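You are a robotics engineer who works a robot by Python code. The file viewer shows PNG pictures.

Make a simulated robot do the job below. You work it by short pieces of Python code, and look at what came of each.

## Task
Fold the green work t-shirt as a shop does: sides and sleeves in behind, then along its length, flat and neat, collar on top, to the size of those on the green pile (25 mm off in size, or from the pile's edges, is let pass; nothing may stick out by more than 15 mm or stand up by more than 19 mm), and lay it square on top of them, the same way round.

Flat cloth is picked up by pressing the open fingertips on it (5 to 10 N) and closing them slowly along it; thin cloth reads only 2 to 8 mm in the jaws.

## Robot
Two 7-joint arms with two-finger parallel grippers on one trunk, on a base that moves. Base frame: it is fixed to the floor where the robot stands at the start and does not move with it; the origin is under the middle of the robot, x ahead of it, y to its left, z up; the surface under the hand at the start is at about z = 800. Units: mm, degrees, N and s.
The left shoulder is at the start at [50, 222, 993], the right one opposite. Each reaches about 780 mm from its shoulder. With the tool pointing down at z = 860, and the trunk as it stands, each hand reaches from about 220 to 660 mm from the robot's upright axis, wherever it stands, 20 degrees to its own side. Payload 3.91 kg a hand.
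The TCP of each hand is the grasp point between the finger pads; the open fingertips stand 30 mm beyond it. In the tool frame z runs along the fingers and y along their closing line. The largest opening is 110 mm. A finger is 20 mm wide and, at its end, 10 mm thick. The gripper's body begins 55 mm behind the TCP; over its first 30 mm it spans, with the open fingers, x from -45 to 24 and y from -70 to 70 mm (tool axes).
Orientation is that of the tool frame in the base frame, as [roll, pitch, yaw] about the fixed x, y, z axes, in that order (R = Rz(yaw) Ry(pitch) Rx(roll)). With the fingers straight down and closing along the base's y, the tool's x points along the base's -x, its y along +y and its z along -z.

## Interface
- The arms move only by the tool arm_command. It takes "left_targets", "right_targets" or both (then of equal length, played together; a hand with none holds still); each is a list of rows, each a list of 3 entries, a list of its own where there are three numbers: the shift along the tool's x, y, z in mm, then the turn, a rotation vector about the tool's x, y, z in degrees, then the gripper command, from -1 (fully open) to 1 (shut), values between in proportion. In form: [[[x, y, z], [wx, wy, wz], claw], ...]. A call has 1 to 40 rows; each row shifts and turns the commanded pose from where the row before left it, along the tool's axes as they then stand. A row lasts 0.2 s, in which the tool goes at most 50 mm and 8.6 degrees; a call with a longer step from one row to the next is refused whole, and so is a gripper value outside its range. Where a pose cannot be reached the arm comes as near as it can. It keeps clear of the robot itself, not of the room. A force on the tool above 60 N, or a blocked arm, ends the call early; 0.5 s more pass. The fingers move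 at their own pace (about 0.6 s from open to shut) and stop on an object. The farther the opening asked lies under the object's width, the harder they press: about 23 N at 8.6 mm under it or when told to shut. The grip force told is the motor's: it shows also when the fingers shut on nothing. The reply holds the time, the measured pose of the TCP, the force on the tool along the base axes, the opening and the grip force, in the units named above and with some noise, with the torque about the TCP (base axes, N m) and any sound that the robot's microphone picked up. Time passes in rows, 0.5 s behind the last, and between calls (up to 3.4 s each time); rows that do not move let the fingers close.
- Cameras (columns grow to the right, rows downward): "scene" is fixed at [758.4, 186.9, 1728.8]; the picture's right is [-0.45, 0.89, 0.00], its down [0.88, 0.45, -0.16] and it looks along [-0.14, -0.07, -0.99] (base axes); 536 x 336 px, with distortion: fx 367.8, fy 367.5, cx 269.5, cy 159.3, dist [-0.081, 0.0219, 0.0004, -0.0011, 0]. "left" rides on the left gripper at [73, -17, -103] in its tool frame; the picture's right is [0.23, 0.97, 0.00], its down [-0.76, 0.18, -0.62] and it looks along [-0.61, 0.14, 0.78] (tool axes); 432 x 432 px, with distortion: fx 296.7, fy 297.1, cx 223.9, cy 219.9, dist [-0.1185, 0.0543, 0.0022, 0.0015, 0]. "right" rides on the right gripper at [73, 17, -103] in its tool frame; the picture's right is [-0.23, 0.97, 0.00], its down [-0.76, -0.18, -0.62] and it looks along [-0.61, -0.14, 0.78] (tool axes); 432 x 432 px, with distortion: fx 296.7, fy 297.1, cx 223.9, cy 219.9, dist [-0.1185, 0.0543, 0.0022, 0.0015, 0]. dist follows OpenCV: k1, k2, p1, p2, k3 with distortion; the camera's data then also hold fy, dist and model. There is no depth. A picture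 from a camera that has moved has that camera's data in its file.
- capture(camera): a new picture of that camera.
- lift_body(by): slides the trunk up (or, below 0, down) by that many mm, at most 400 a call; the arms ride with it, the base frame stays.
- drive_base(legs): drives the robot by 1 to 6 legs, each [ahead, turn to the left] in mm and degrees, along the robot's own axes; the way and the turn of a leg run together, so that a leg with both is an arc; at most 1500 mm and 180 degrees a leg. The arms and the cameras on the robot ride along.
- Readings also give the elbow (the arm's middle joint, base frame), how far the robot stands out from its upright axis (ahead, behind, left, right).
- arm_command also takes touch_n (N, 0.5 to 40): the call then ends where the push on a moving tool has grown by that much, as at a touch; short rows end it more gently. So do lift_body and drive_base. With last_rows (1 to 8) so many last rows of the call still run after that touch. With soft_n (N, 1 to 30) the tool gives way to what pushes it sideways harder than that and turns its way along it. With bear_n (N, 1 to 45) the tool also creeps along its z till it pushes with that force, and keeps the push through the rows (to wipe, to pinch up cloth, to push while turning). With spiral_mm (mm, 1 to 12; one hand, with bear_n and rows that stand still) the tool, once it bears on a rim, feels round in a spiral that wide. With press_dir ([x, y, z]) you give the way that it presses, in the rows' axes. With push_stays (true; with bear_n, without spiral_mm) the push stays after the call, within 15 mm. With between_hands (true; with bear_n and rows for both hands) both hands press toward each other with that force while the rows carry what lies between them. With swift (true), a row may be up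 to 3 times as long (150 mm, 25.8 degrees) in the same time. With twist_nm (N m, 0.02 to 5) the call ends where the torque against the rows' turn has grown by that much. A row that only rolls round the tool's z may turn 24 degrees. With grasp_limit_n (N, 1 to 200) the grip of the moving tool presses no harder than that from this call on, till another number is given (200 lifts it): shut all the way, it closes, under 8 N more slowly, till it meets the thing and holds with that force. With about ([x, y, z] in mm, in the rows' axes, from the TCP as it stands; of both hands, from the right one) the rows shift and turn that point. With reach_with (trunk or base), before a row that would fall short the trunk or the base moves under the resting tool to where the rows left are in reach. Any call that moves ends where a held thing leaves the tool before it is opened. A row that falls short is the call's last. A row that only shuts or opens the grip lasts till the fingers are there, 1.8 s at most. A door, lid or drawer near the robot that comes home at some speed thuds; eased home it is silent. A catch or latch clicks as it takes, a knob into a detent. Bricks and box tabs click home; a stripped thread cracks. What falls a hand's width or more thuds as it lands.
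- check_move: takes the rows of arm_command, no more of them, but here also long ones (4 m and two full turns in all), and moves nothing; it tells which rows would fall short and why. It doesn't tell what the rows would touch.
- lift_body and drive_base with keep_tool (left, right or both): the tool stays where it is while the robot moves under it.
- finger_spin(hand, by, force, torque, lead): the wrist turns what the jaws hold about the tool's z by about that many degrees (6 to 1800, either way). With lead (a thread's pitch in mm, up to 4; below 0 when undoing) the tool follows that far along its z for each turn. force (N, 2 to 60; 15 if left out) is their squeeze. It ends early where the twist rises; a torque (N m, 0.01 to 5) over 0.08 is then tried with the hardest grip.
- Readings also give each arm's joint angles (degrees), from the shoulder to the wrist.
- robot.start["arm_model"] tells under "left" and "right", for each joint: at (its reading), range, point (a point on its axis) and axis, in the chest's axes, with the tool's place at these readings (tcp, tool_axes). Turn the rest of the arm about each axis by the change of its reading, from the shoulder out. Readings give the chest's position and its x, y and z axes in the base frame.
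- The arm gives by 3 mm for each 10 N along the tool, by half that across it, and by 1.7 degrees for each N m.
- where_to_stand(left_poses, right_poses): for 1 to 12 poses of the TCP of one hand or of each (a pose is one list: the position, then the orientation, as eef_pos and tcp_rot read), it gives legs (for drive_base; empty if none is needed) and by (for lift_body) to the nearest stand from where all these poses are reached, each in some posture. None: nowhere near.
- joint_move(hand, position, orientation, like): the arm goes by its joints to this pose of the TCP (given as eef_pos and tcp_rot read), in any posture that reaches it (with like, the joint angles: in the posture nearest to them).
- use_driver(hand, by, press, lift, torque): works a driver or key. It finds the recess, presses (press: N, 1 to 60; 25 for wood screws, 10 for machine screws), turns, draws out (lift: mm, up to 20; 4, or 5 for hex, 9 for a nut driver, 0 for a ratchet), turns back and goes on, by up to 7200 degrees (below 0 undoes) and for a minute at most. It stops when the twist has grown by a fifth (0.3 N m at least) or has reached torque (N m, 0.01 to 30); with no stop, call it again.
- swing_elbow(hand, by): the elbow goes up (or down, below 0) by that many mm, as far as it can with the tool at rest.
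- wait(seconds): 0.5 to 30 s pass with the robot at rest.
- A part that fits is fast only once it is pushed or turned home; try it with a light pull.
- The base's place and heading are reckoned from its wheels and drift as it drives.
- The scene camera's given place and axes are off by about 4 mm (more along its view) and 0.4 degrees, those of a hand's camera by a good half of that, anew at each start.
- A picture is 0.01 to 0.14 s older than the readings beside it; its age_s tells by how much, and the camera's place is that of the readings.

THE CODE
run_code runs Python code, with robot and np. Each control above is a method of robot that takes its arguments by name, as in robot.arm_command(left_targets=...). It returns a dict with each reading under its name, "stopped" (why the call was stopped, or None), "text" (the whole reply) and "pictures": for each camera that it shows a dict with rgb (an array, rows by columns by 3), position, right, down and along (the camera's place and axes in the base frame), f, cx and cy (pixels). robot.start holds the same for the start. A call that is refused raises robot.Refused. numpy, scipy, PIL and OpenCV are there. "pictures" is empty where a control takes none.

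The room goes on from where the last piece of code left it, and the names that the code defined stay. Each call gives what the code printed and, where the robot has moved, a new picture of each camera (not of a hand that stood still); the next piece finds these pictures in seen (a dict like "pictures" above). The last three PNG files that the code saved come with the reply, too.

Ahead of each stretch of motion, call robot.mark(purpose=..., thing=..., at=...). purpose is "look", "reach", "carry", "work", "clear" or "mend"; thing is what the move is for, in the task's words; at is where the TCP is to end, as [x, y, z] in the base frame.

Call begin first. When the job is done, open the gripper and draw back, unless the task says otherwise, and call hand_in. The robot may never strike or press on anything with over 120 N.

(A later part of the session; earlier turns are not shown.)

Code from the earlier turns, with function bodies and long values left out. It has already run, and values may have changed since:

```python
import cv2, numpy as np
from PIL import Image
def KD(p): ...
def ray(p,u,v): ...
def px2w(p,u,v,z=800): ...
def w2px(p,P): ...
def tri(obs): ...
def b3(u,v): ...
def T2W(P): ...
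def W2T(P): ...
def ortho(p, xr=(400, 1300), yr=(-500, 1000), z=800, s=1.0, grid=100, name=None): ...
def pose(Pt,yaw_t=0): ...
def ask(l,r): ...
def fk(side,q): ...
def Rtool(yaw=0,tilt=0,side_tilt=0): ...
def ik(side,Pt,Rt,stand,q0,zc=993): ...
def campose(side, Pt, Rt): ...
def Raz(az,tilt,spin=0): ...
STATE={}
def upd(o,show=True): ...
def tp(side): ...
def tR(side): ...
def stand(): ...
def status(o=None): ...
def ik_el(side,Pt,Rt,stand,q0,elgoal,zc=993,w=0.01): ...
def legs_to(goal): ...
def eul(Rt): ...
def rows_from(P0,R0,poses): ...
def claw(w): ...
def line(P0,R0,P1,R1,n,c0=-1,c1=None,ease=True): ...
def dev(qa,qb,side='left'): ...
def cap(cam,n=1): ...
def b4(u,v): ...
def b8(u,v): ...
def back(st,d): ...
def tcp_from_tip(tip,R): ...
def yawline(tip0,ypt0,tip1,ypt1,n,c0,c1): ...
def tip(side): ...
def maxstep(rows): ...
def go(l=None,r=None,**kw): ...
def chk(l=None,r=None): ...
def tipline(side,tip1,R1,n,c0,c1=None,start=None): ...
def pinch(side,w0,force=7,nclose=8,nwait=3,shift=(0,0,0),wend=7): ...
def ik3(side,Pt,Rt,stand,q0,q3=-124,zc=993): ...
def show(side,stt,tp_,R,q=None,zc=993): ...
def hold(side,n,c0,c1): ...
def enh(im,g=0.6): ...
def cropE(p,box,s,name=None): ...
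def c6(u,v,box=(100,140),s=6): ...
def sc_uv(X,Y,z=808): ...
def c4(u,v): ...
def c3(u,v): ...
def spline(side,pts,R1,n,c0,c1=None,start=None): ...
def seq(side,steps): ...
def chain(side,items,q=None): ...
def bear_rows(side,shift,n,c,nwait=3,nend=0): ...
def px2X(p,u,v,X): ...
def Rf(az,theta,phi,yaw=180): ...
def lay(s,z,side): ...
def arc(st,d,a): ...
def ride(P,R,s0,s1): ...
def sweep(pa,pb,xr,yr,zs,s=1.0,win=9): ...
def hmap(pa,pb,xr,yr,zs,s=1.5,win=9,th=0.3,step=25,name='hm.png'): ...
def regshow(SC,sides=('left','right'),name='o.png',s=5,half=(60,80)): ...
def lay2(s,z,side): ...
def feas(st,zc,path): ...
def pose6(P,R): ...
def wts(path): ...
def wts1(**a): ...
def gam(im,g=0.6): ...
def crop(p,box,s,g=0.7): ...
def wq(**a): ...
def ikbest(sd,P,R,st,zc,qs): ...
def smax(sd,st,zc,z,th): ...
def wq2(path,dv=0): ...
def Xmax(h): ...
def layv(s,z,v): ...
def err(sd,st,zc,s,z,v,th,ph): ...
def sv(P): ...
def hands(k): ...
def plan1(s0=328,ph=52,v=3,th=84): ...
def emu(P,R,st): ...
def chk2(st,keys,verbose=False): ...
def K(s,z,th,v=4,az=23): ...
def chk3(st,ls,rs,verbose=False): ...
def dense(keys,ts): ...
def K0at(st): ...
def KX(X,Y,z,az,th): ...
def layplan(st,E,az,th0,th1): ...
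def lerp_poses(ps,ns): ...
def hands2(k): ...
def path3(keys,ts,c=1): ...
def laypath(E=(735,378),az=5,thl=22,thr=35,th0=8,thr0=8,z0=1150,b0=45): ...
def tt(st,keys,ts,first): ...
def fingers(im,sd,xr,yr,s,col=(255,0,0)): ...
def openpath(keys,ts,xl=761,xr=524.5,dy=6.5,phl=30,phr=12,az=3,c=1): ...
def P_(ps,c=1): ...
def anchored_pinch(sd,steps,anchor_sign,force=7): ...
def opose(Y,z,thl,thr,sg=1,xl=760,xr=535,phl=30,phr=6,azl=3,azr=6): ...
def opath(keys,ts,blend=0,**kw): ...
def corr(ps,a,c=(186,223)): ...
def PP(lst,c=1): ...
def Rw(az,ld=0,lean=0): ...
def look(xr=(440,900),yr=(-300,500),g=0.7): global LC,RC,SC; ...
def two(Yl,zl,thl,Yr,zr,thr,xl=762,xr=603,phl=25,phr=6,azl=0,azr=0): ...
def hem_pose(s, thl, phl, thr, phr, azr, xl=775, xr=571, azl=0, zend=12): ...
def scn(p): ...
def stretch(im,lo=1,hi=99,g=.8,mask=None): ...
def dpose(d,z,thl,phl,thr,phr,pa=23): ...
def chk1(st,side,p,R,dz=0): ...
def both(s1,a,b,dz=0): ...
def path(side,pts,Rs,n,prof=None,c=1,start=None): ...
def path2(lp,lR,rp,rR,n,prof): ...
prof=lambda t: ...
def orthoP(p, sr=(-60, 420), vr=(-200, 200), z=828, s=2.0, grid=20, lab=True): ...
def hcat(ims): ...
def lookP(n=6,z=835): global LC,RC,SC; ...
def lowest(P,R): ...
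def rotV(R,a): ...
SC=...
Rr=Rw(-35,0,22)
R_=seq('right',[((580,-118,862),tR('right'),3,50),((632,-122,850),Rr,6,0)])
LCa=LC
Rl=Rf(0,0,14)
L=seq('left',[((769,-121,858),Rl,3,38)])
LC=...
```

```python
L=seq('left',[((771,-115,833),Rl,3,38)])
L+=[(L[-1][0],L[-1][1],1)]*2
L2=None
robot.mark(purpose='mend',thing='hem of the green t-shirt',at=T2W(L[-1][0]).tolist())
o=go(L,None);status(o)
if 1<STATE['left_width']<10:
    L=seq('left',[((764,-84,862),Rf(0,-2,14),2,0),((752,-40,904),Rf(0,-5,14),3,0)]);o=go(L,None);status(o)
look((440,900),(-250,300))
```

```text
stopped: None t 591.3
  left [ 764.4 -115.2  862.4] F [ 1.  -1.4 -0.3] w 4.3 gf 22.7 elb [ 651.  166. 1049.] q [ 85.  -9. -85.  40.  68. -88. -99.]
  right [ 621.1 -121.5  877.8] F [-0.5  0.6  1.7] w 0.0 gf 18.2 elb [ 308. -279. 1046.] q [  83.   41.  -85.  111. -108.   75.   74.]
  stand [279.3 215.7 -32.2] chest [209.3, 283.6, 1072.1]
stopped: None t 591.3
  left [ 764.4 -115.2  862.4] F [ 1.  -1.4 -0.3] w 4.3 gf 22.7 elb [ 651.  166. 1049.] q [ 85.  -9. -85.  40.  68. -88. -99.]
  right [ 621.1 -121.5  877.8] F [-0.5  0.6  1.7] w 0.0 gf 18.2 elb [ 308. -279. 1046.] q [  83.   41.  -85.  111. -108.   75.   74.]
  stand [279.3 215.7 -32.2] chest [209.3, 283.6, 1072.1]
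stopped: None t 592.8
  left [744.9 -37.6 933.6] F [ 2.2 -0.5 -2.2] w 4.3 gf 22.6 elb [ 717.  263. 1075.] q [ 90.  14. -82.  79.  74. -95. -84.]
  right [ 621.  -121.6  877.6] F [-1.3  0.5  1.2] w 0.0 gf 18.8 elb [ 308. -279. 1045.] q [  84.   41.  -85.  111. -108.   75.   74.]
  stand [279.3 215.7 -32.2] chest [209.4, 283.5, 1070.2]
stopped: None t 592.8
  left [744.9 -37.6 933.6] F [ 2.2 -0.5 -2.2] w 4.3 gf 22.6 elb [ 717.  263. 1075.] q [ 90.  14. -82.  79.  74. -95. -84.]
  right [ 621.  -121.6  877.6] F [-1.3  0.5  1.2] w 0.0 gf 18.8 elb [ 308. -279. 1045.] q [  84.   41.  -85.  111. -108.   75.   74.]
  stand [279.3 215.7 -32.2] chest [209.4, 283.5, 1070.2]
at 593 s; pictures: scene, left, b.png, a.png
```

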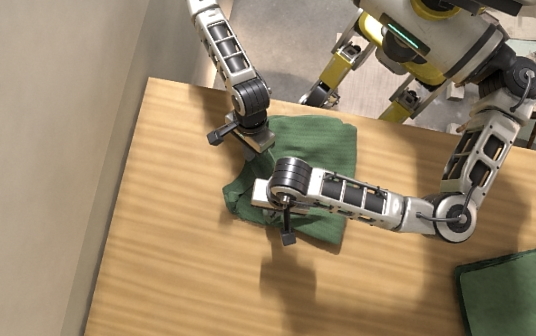

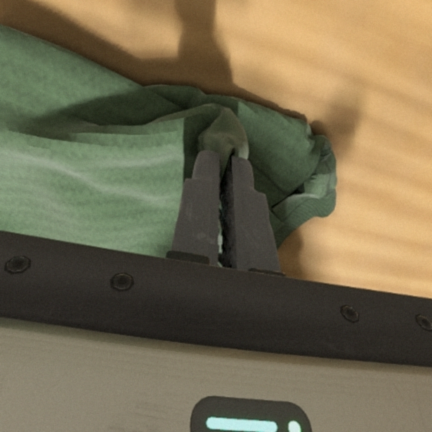

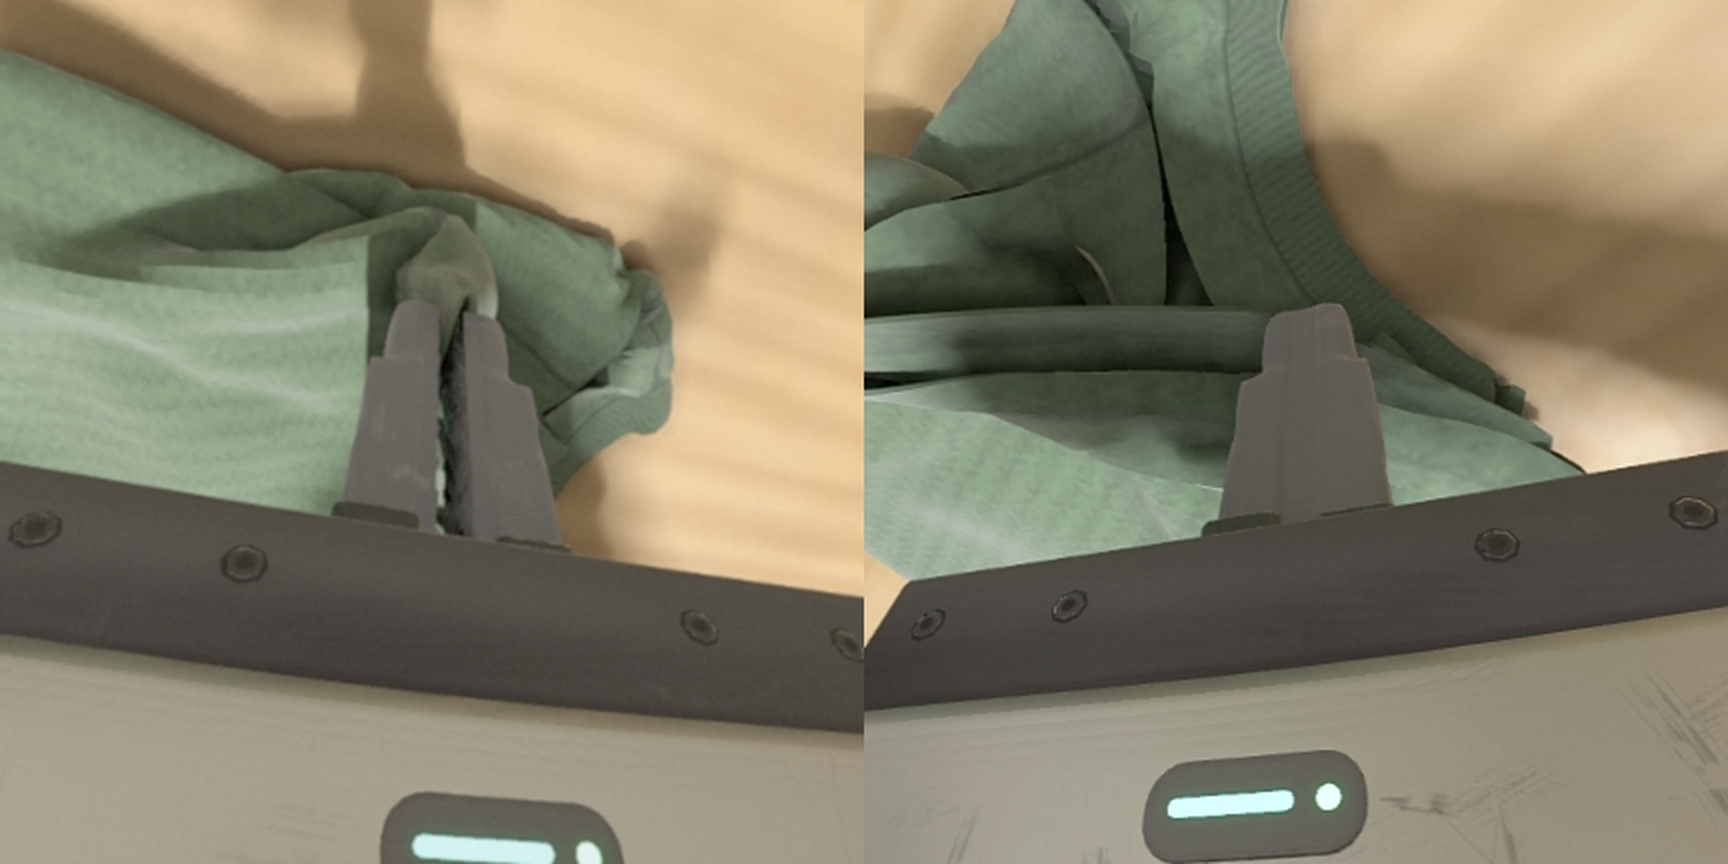

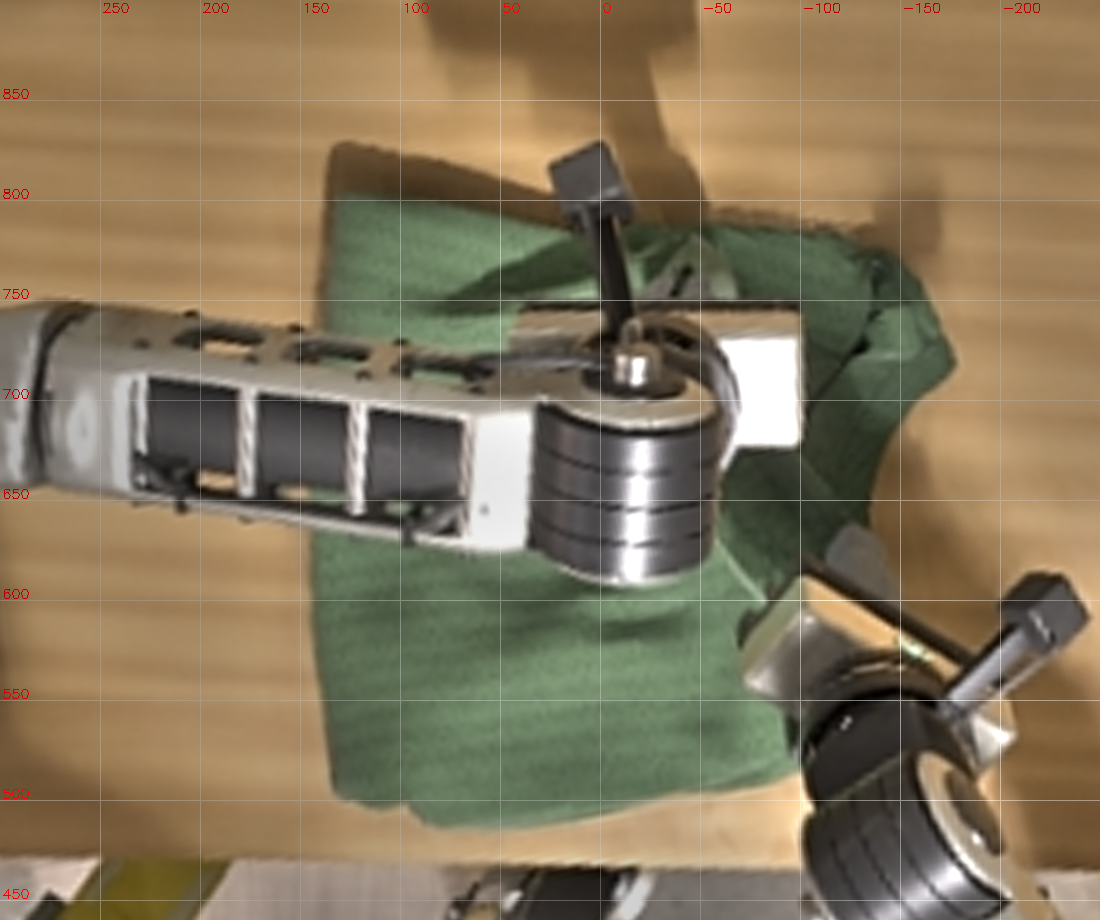

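```python
RC=cap('right',8)
Image.fromarray(enh(ortho(RC,(540,720),(-200,-20),z=806,s=5,grid=20),.5)).save('a.png')
```

```text
at 593 s; pictures: a.png
```

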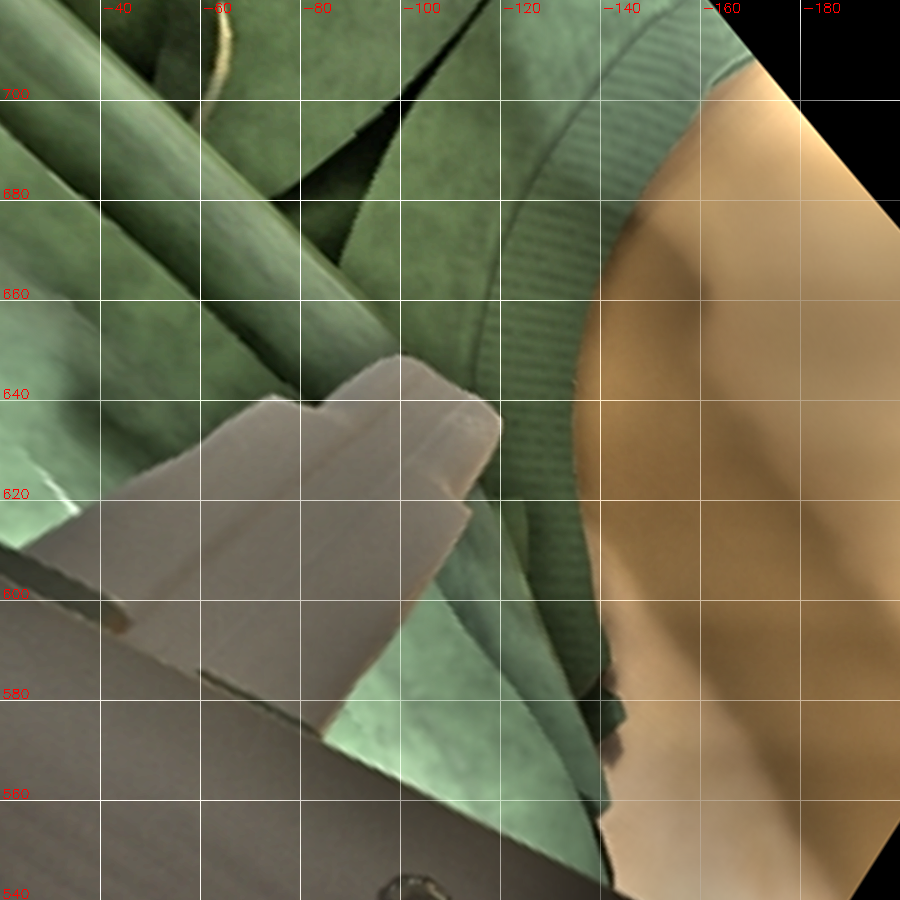

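```python
def pdrag(side,shift,n,force=6,nwait=2,c=None,nend=0):
    c=(1 if STATE[side+'_width']<3 else claw(STATE[side+'_width'])) if c is None else c
    d=tR(side).T@np.array([0,0,-1.])
    return upd(robot.arm_command(**{side+'_targets':bear_rows(side,shift,n,c,nwait,nend)},bear_n=force,press_dir=d.round(4).tolist()))
Rr=Rw(-35,0,14)
robot.mark(purpose='mend',thing='collar of the green t-shirt',at=T2W(tcp_from_tip(np.array([630,-168,806.]),Rr)).tolist())
o=go(None,seq('right',[((639,-123,809),Rr,4,0)]));print(tip('right'))
o=pdrag('right',(-6,-44,0),6,force=6);status(o);print(tip('right'))
t=tip('right');Rr=Rf(14,3,12)
R_=seq('right',[(t+[-6,6,34],tR('right'),2,10),((590,-126,868),Rr,7,44)])
o=go(None,R_);status(o);look((440,900),(-250,300));RCa=RC
```

```text
stopped: None t 594.5
  left [744.7 -37.  933.2] F [ 1.6 -0.6 -2.2] w 4.3 gf 23.2 elb [ 717.  263. 1075.] q [ 90.  14. -82.  79.  74. -95. -84.]
  right [ 631.4 -122.7  838.2] F [0.6 1.8 3.2] w 0.0 gf 18.3 elb [ 335. -266. 1032.] q [  81.   35.  -88.  101. -105.   77.   70.]
  stand [279.3 215.7 -32.2] chest [209.2, 283.6, 1070.3]
[ 638.58089875 -122.68274513  809.06493567]
stopped: None t 596.6
  left [744.8 -36.7 933.4] F [ 1.8 -0.3 -1.9] w 4.3 gf 23.2 elb [ 717.  263. 1075.] q [ 90.  14. -82.  79.  74. -95. -84.]
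  right [ 624.9 -166.3  832.2] F [-0.3  3.   4.4] w 0.0 gf 19.0 elb [ 312. -276. 1030.] q [  80.   40.  -87.   98. -104.   75.   62.]
  stand [279.3 215.7 -32.2] chest [209.1, 283.8, 1070.3]
stopped: None t 596.6
  left [744.8 -36.7 933.4] F [ 1.8 -0.3 -1.9] w 4.3 gf 23.2 elb [ 717.  263. 1075.] q [ 90.  14. -82.  79.  74. -95. -84.]
  right [ 624.9 -166.3  832.2] F [-0.3  3.   4.4] w 0.0 gf 19.0 elb [ 312. -276. 1030.] q [  80.   40.  -87.   98. -104.   75.   62.]
  stand [279.3 215.7 -32.2] chest [209.1, 283.8, 1070.3]
[ 632.08386977 -166.25074505  803.07221711]
stopped: None t 599.0
  left [744.9 -37.  933.2] F [ 2.1 -0.7 -2.2] w 4.3 gf 22.9 elb [ 717.  263. 1075.] q [ 90.  14. -82.  79.  74. -95. -84.]
  right [ 584.6 -129.7  896.6] F [0.9 1.2 2.4] w 44.1 gf 0.0 elb [ 295. -285. 1056.] q [ 86.  44. -83. 108. -92.  83.  19.]
  stand [279.3 215.7 -32.2] chest [209.3, 283.6, 1070.2]
stopped: None t 599.0
  left [744.9 -37.  933.2] F [ 2.1 -0.7 -2.2] w 4.3 gf 22.9 elb [ 717.  263. 1075.] q [ 90.  14. -82.  79.  74. -95. -84.]
  right [ 584.6 -129.7  896.6] F [0.9 1.2 2.4] w 44.1 gf 0.0 elb [ 295. -285. 1056.] q [ 86.  44. -83. 108. -92.  83.  19.]
  stand [279.3 215.7 -32.2] chest [209.3, 283.6, 1070.2]
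at 599 s; pictures: scene, right, b.png, a.png
```

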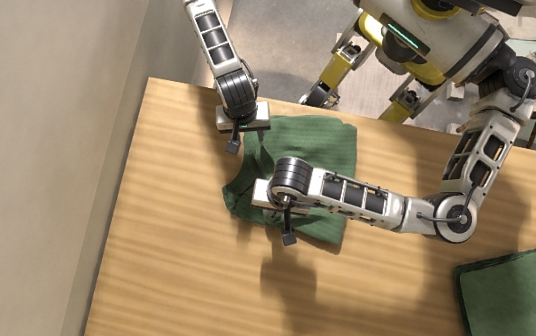

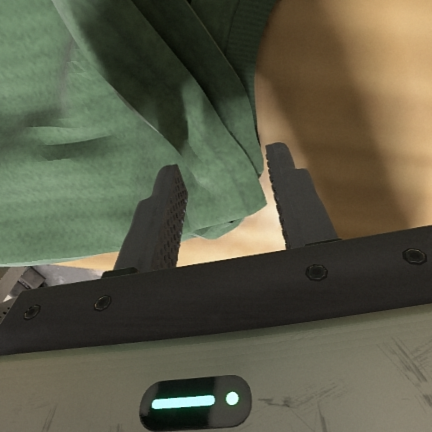

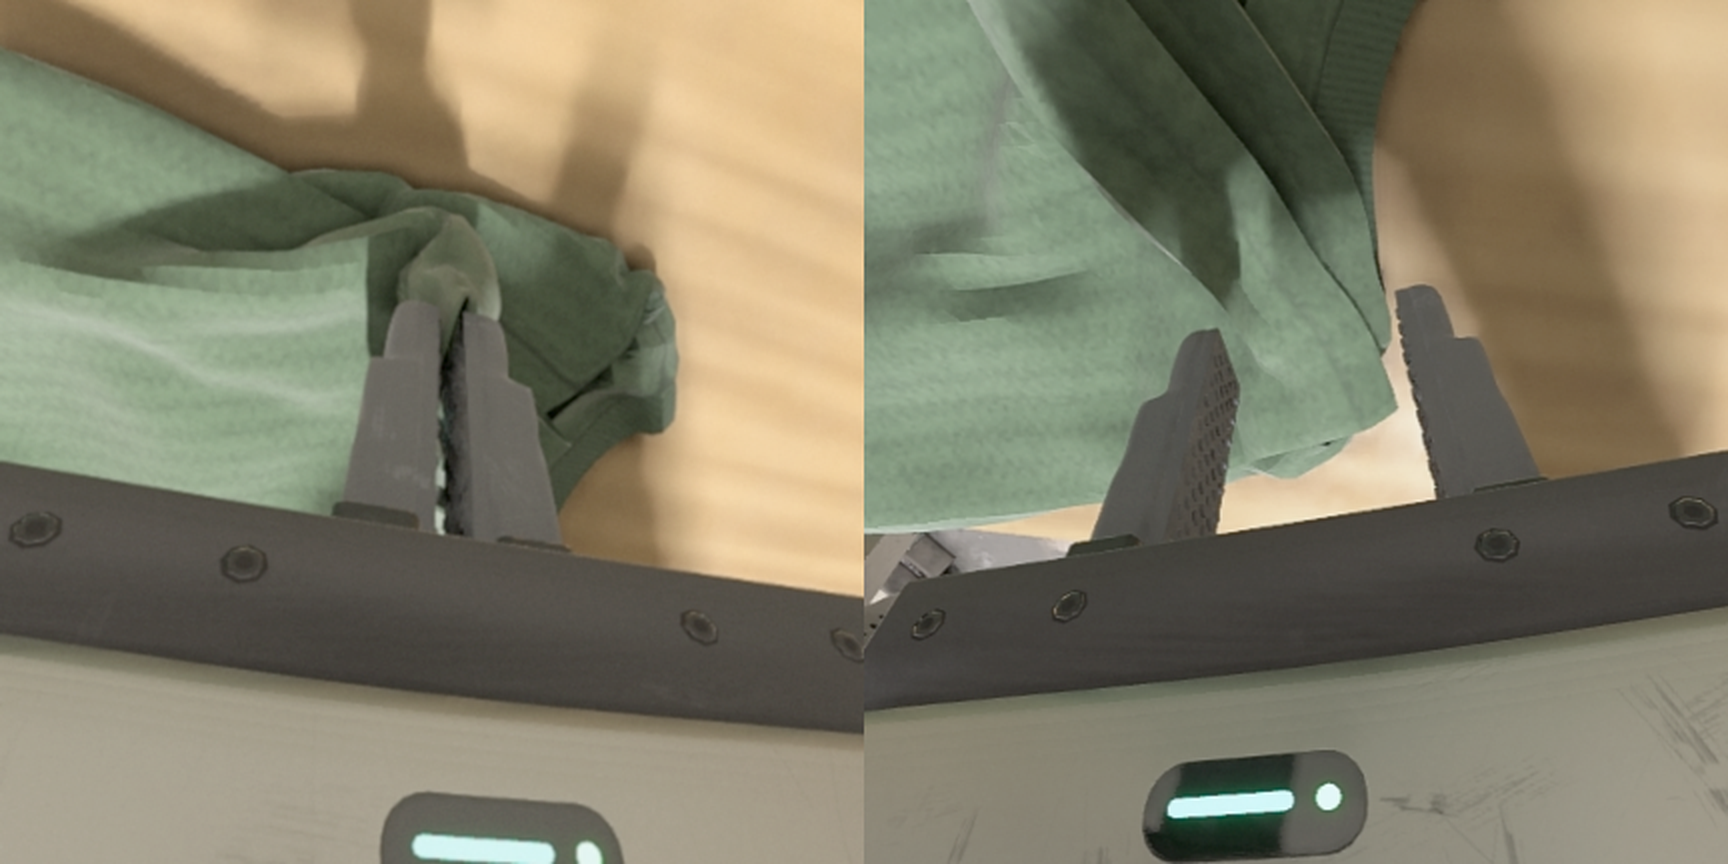

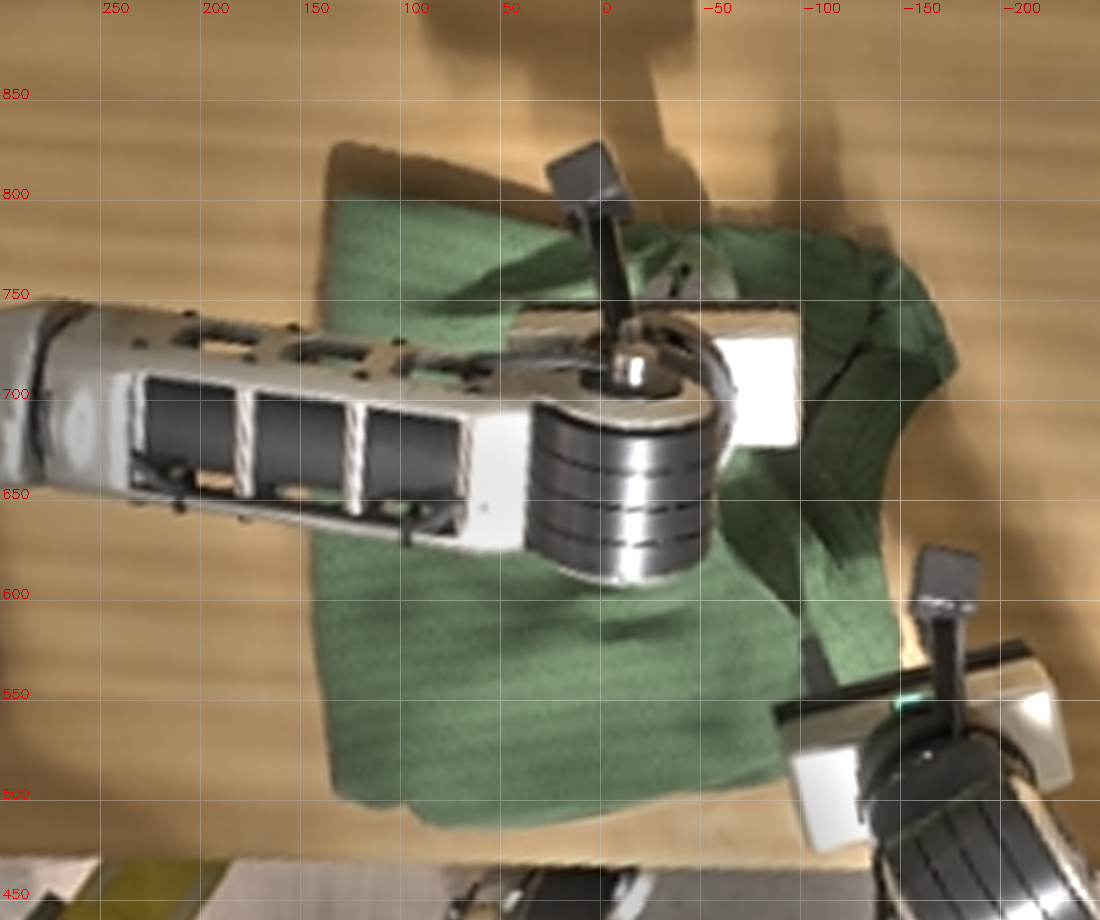

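```python
Rr=Rf(24,0,14)
R_=seq('right',[((604,-102,868),Rr,3,46)])
if chk(None,R_):
    robot.mark(purpose='mend',thing='hem of the green t-shirt',at=T2W(R_[-1][0]).tolist())
    o=go(None,R_);status(o);RC=cap('right',8)
    Image.fromarray(np.hstack([gam(RCa['rgb'][:270],.5),gam(RC['rgb'][:270],.5)])).resize((1728,540),Image.LANCZOS).save('b.png')
    Z,C=hmap(RCa,RC,(540,660),(-165,-45),np.arange(798,880,1.),s=4.5,win=13,step=10)
```

```text
R (np.float64(9.3), np.float64(3.58))
every row is in reach
stopped: None t 600.1
  left [744.6 -37.1 933.3] F [ 2.  -0.3 -2.4] w 4.3 gf 23.4 elb [ 717.  263. 1076.] q [ 90.  14. -82.  79.  74. -95. -84.]
  right [ 597.6 -104.4  896.7] F [1.5 1.1 0.7] w 46.8 gf 0.0 elb [ 314. -279. 1060.] q [ 86.  40. -84. 109. -95.  81.  13.]
  stand [279.3 215.7 -32.2] chest [209.2, 283.6, 1072.9]
stopped: None t 600.1
  left [744.6 -37.1 933.3] F [ 2.  -0.3 -2.4] w 4.3 gf 23.4 elb [ 717.  263. 1076.] q [ 90.  14. -82.  79.  74. -95. -84.]
  right [ 597.6 -104.4  896.7] F [1.5 1.1 0.7] w 46.8 gf 0.0 elb [ 314. -279. 1060.] q [ 86.  40. -84. 109. -95.  81.  13.]
  stand [279.3 215.7 -32.2] chest [209.2, 283.6, 1072.9]
at 600 s; pictures: scene, right, b.png, hm.png
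```

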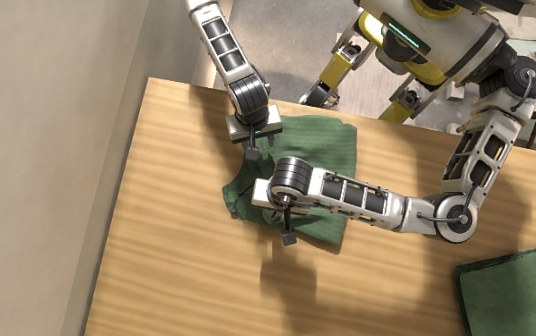

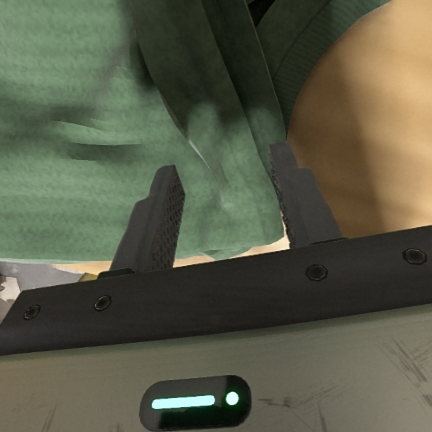

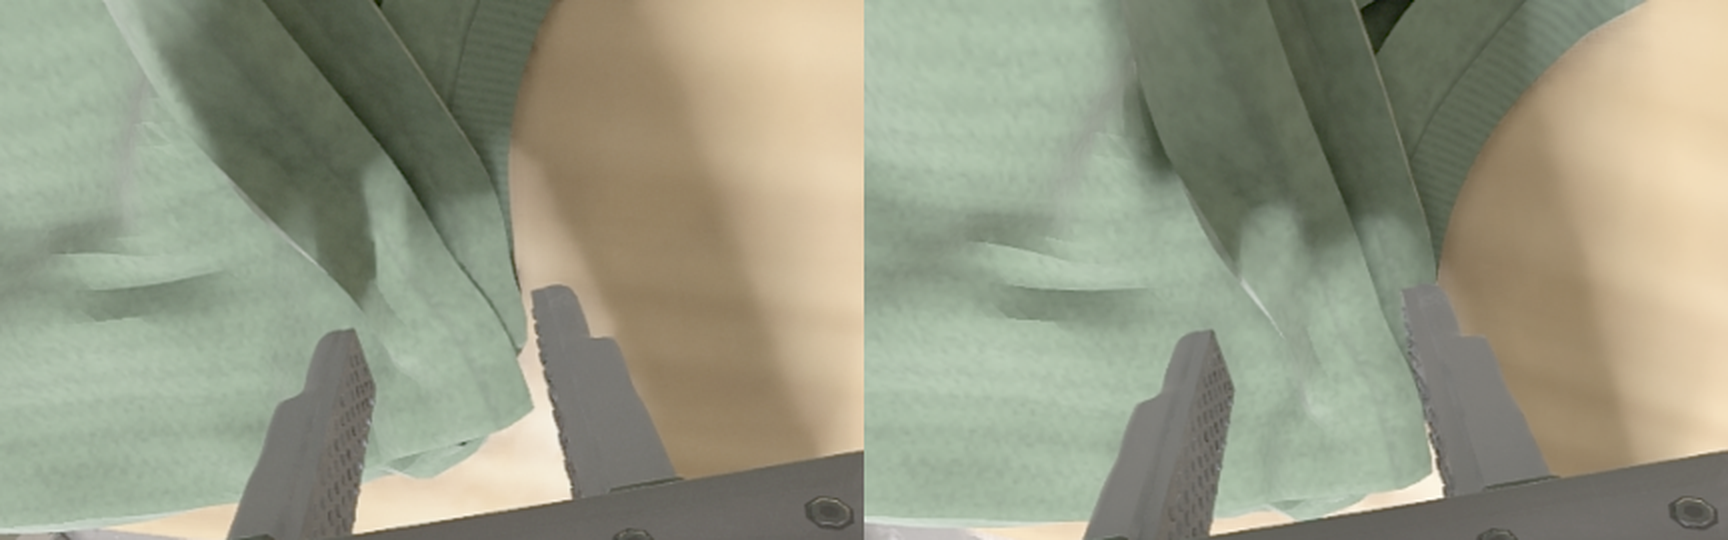

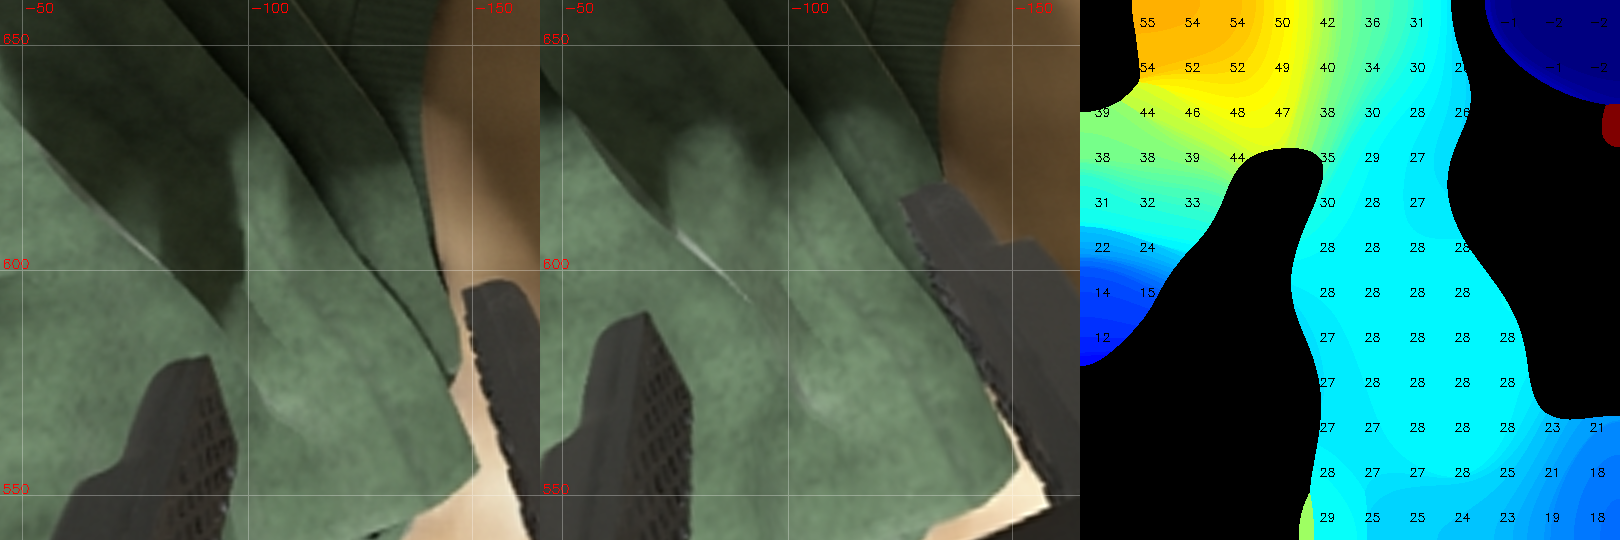

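```python
L=spline('left',[(738,-5,945),(722,30,985)],Rf(4,-6,14),6,1)
R_=seq('right',[((590,-100,900),Rf(30,0,14),3,56),((578,-88,912),Rf(34,0,14),3,60)])
if chk(L,R_):
    robot.mark(purpose='mend',thing='hem of the green t-shirt',at=T2W(L[-1][0]).tolist())
    o=go(L,R_);status(o);look((440,900),(-250,300));RCa=RC
```

```text
L (np.float64(21.7), np.float64(0.84))
R (np.float64(11.8), np.float64(1.98))
every row is in reach
stopped: None t 601.8
  left [ 715.1   32.7 1014.1] F [ 1.6 -0.7 -0.8] w 4.3 gf 22.8 elb [ 727.  324. 1134.] q [ 103.   25.  -82.   97.   88. -101.  -72.]
  right [572.2 -92.9 941.6] F [-0.9 -0.5  2.4] w 58.9 gf 0.2 elb [ 302. -283. 1077.] q [ 91.  43. -80. 114. -86.  86.   5.]
  stand [279.3 215.7 -32.2] chest [209.4, 283.5, 1070.7]
stopped: None t 601.8
  left [ 715.1   32.7 1014.1] F [ 1.6 -0.7 -0.8] w 4.3 gf 22.8 elb [ 727.  324. 1134.] q [ 103.   25.  -82.   97.   88. -101.  -72.]
  right [572.2 -92.9 941.6] F [-0.9 -0.5  2.4] w 58.9 gf 0.2 elb [ 302. -283. 1077.] q [ 91.  43. -80. 114. -86.  86.   5.]
  stand [279.3 215.7 -32.2] chest [209.4, 283.5, 1070.7]
at 602 s; pictures: scene, right, left, b.png, a.png
```

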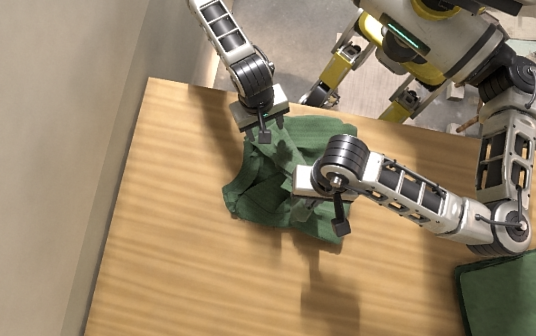

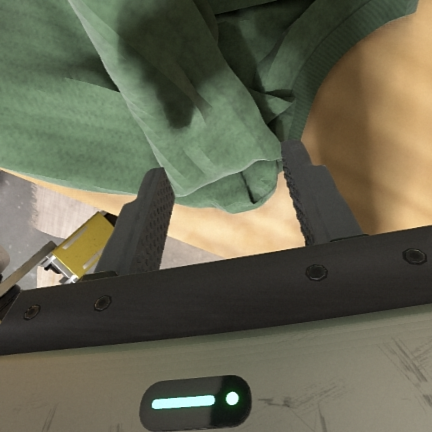

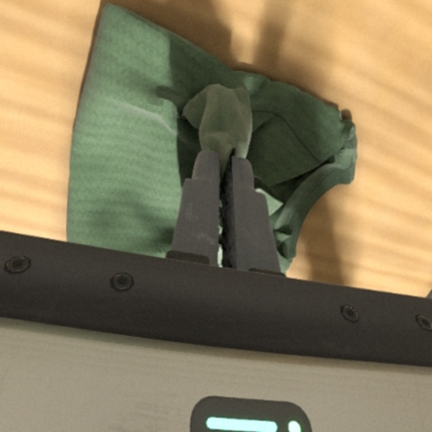

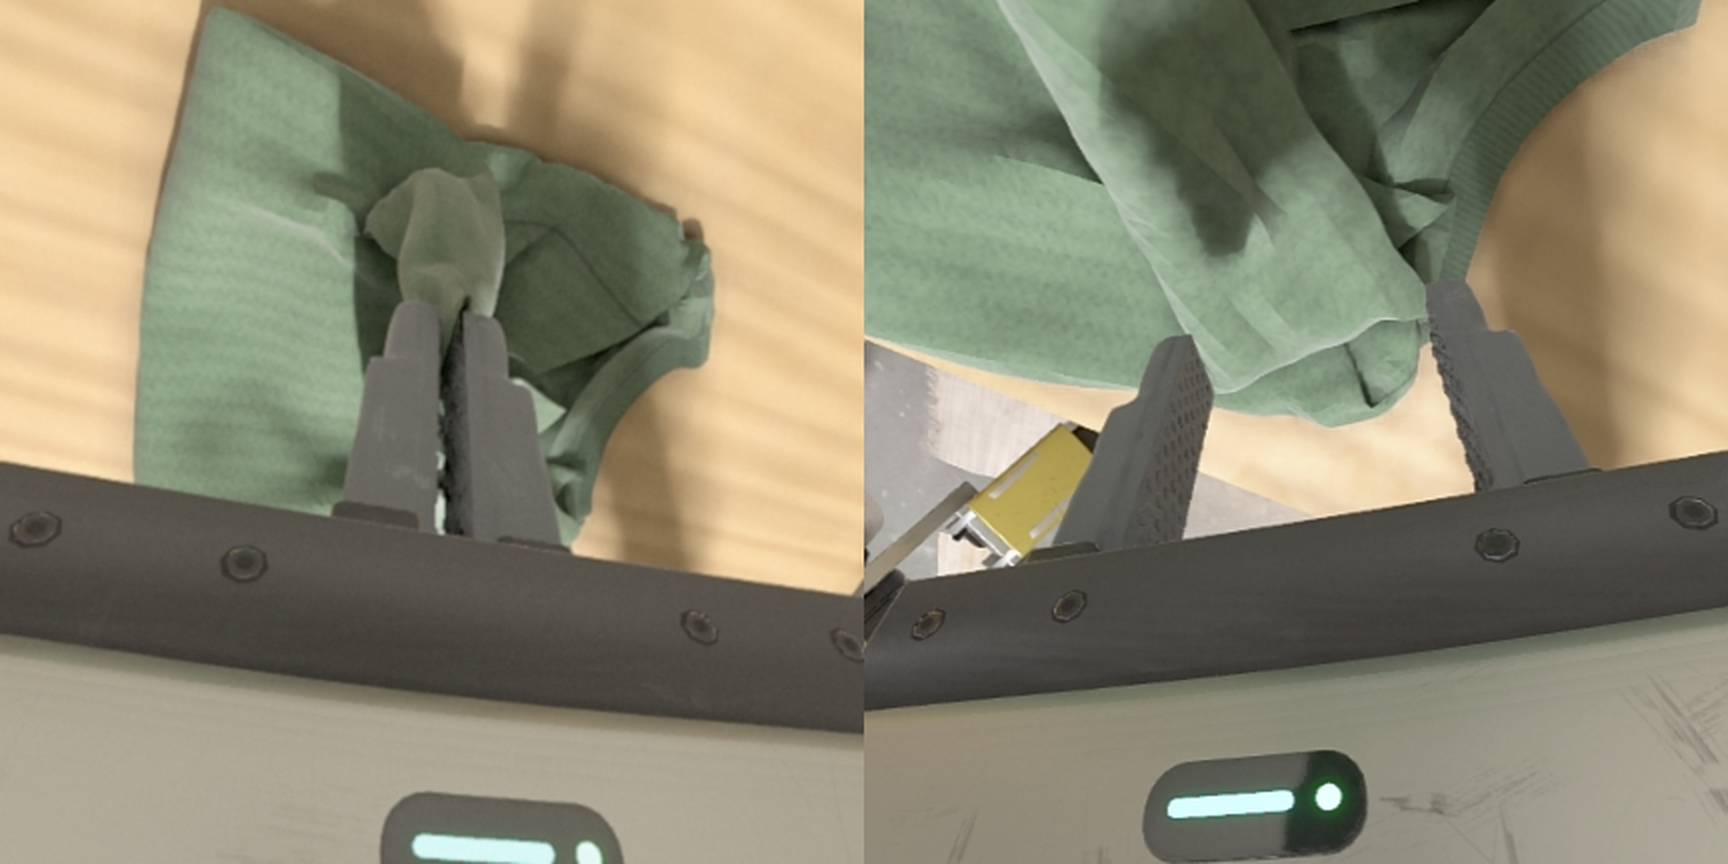

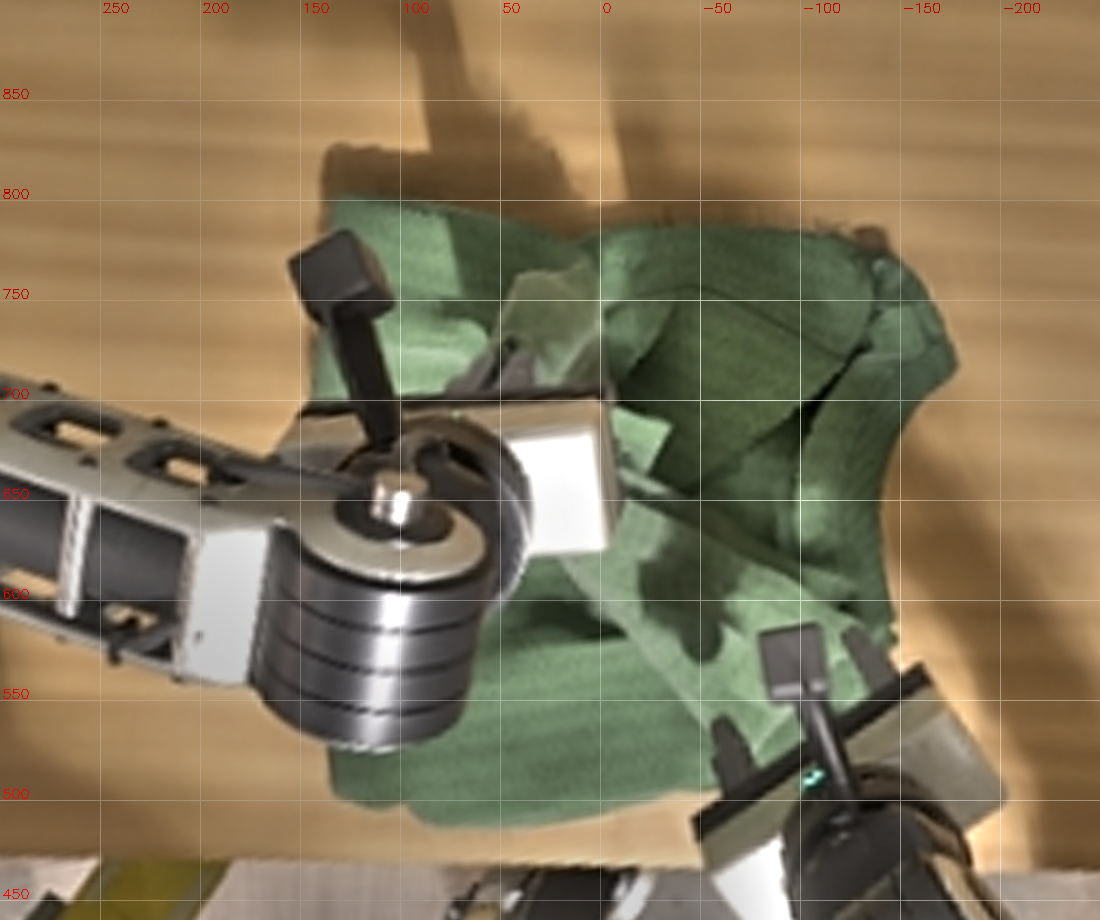

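```python
Z,C=hmap(scn(SC),RC,(510,670),(-160,10),np.arange(798,930,2.),s=3,win=21,step=14)
for z in(830,845,860,875):
    print(z,[W2T(px2w(RC,u,v,z))[:2].round().tolist() for u,v in((282,160),(181,195),(230,55),(125,95),(200,130))])
```

```text
830 [[580.0, -130.0], [523.0, -66.0], [635.0, -65.0], [583.0, -2.0], [578.0, -63.0]]
845 [[583.0, -127.0], [529.0, -67.0], [634.0, -66.0], [585.0, -7.0], [581.0, -64.0]]
860 [[585.0, -124.0], [535.0, -68.0], [633.0, -67.0], [587.0, -12.0], [584.0, -66.0]]
875 [[588.0, -121.0], [542.0, -69.0], [632.0, -68.0], [590.0, -17.0], [586.0, -67.0]]
at 602 s; pictures: hm.png
```

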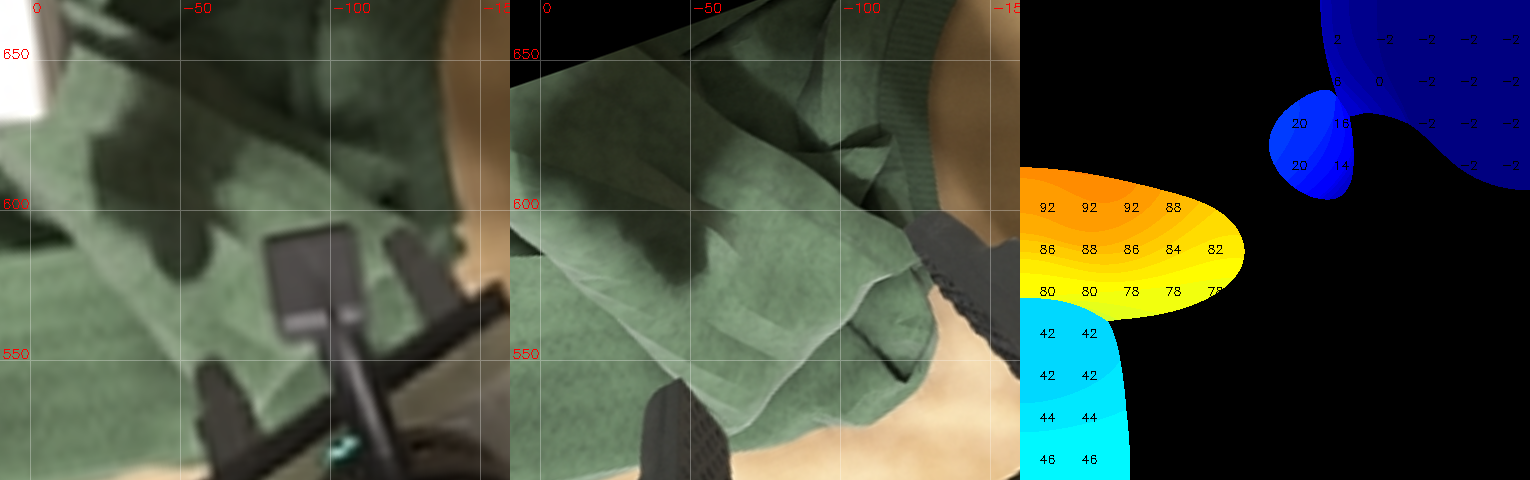

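```python
Rr=Rf(42,0,14)
R_=seq('right',[((575,-88,884),Rr,2,88),((574,-88,846),Rr,3,88)])
R_+=[(R_[-1][0],R_[-1][1],1)]*3
if chk(None,R_):
    robot.mark(purpose='mend',thing='hem of the green t-shirt',at=T2W(R_[-1][0]).tolist())
    o=go(None,R_);status(o)
    if 1<STATE['right_width']<14:
        n=8
        R_=spline('right',[(560,-35,915),(548,55,1000)],Rf(8,10,8),n,1);L=spline('left',[(748,62,1005)],Rf(0,-10,16),n,1)
        if chk(L,R_): o=go(L,R_);status(o)
    look((440,900),(-250,300))
```

```text
R (np.float64(14.3), np.float64(4.13))
every row is in reach
stopped: None t 605.3
  left [ 715.3   32.3 1013.8] F [ 1.7 -0.7 -0.8] w 4.3 gf 22.8 elb [ 727.  323. 1134.] q [ 102.   25.  -82.   97.   88. -101.  -72.]
  right [568.7 -93.  874.9] F [-0.9  2.3  0.7] w 2.0 gf 23.0 elb [ 294. -284. 1043.] q [ 83.  44. -84. 114. -93.  79.  -4.]
  stand [279.3 215.7 -32.2] chest [209.3, 283.6, 1070.7]
stopped: None t 605.3
  left [ 715.3   32.3 1013.8] F [ 1.7 -0.7 -0.8] w 4.3 gf 22.8 elb [ 727.  323. 1134.] q [ 102.   25.  -82.   97.   88. -101.  -72.]
  right [568.7 -93.  874.9] F [-0.9  2.3  0.7] w 2.0 gf 23.0 elb [ 294. -284. 1043.] q [ 83.  44. -84. 114. -93.  79.  -4.]
  stand [279.3 215.7 -32.2] chest [209.3, 283.6, 1070.7]
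L (np.float64(6.9), np.float64(0.87))
R (np.float64(31.4), np.float64(5.27))
every row is in reach
stopped: None t 607.4
  left [ 739.1   67.1 1033.1] F [ 1.1 -1.5 -0.8] w 4.3 gf 22.9 elb [ 732.  373. 1132.] q [103.  34. -79. 103.  87. -99. -79.]
  right [ 543.4   50.1 1028.7] F [-0.7 -0.3 -1.1] w 2.0 gf 23.0 elb [ 384. -228. 1142.] q [104.  23. -74. 115. -71.  91.  57.]
  stand [279.3 215.7 -32.2] chest [209.3, 283.5, 1070.6]
stopped: None t 607.4
  left [ 739.1   67.1 1033.1] F [ 1.1 -1.5 -0.8] w 4.3 gf 22.9 elb [ 732.  373. 1132.] q [103.  34. -79. 103.  87. -99. -79.]
  right [ 543.4   50.1 1028.7] F [-0.7 -0.3 -1.1] w 2.0 gf 23.0 elb [ 384. -228. 1142.] q [104.  23. -74. 115. -71.  91.  57.]
  stand [279.3 215.7 -32.2] chest [209.3, 283.5, 1070.6]
at 608 s; pictures: scene, right, left, b.png, a.png
```

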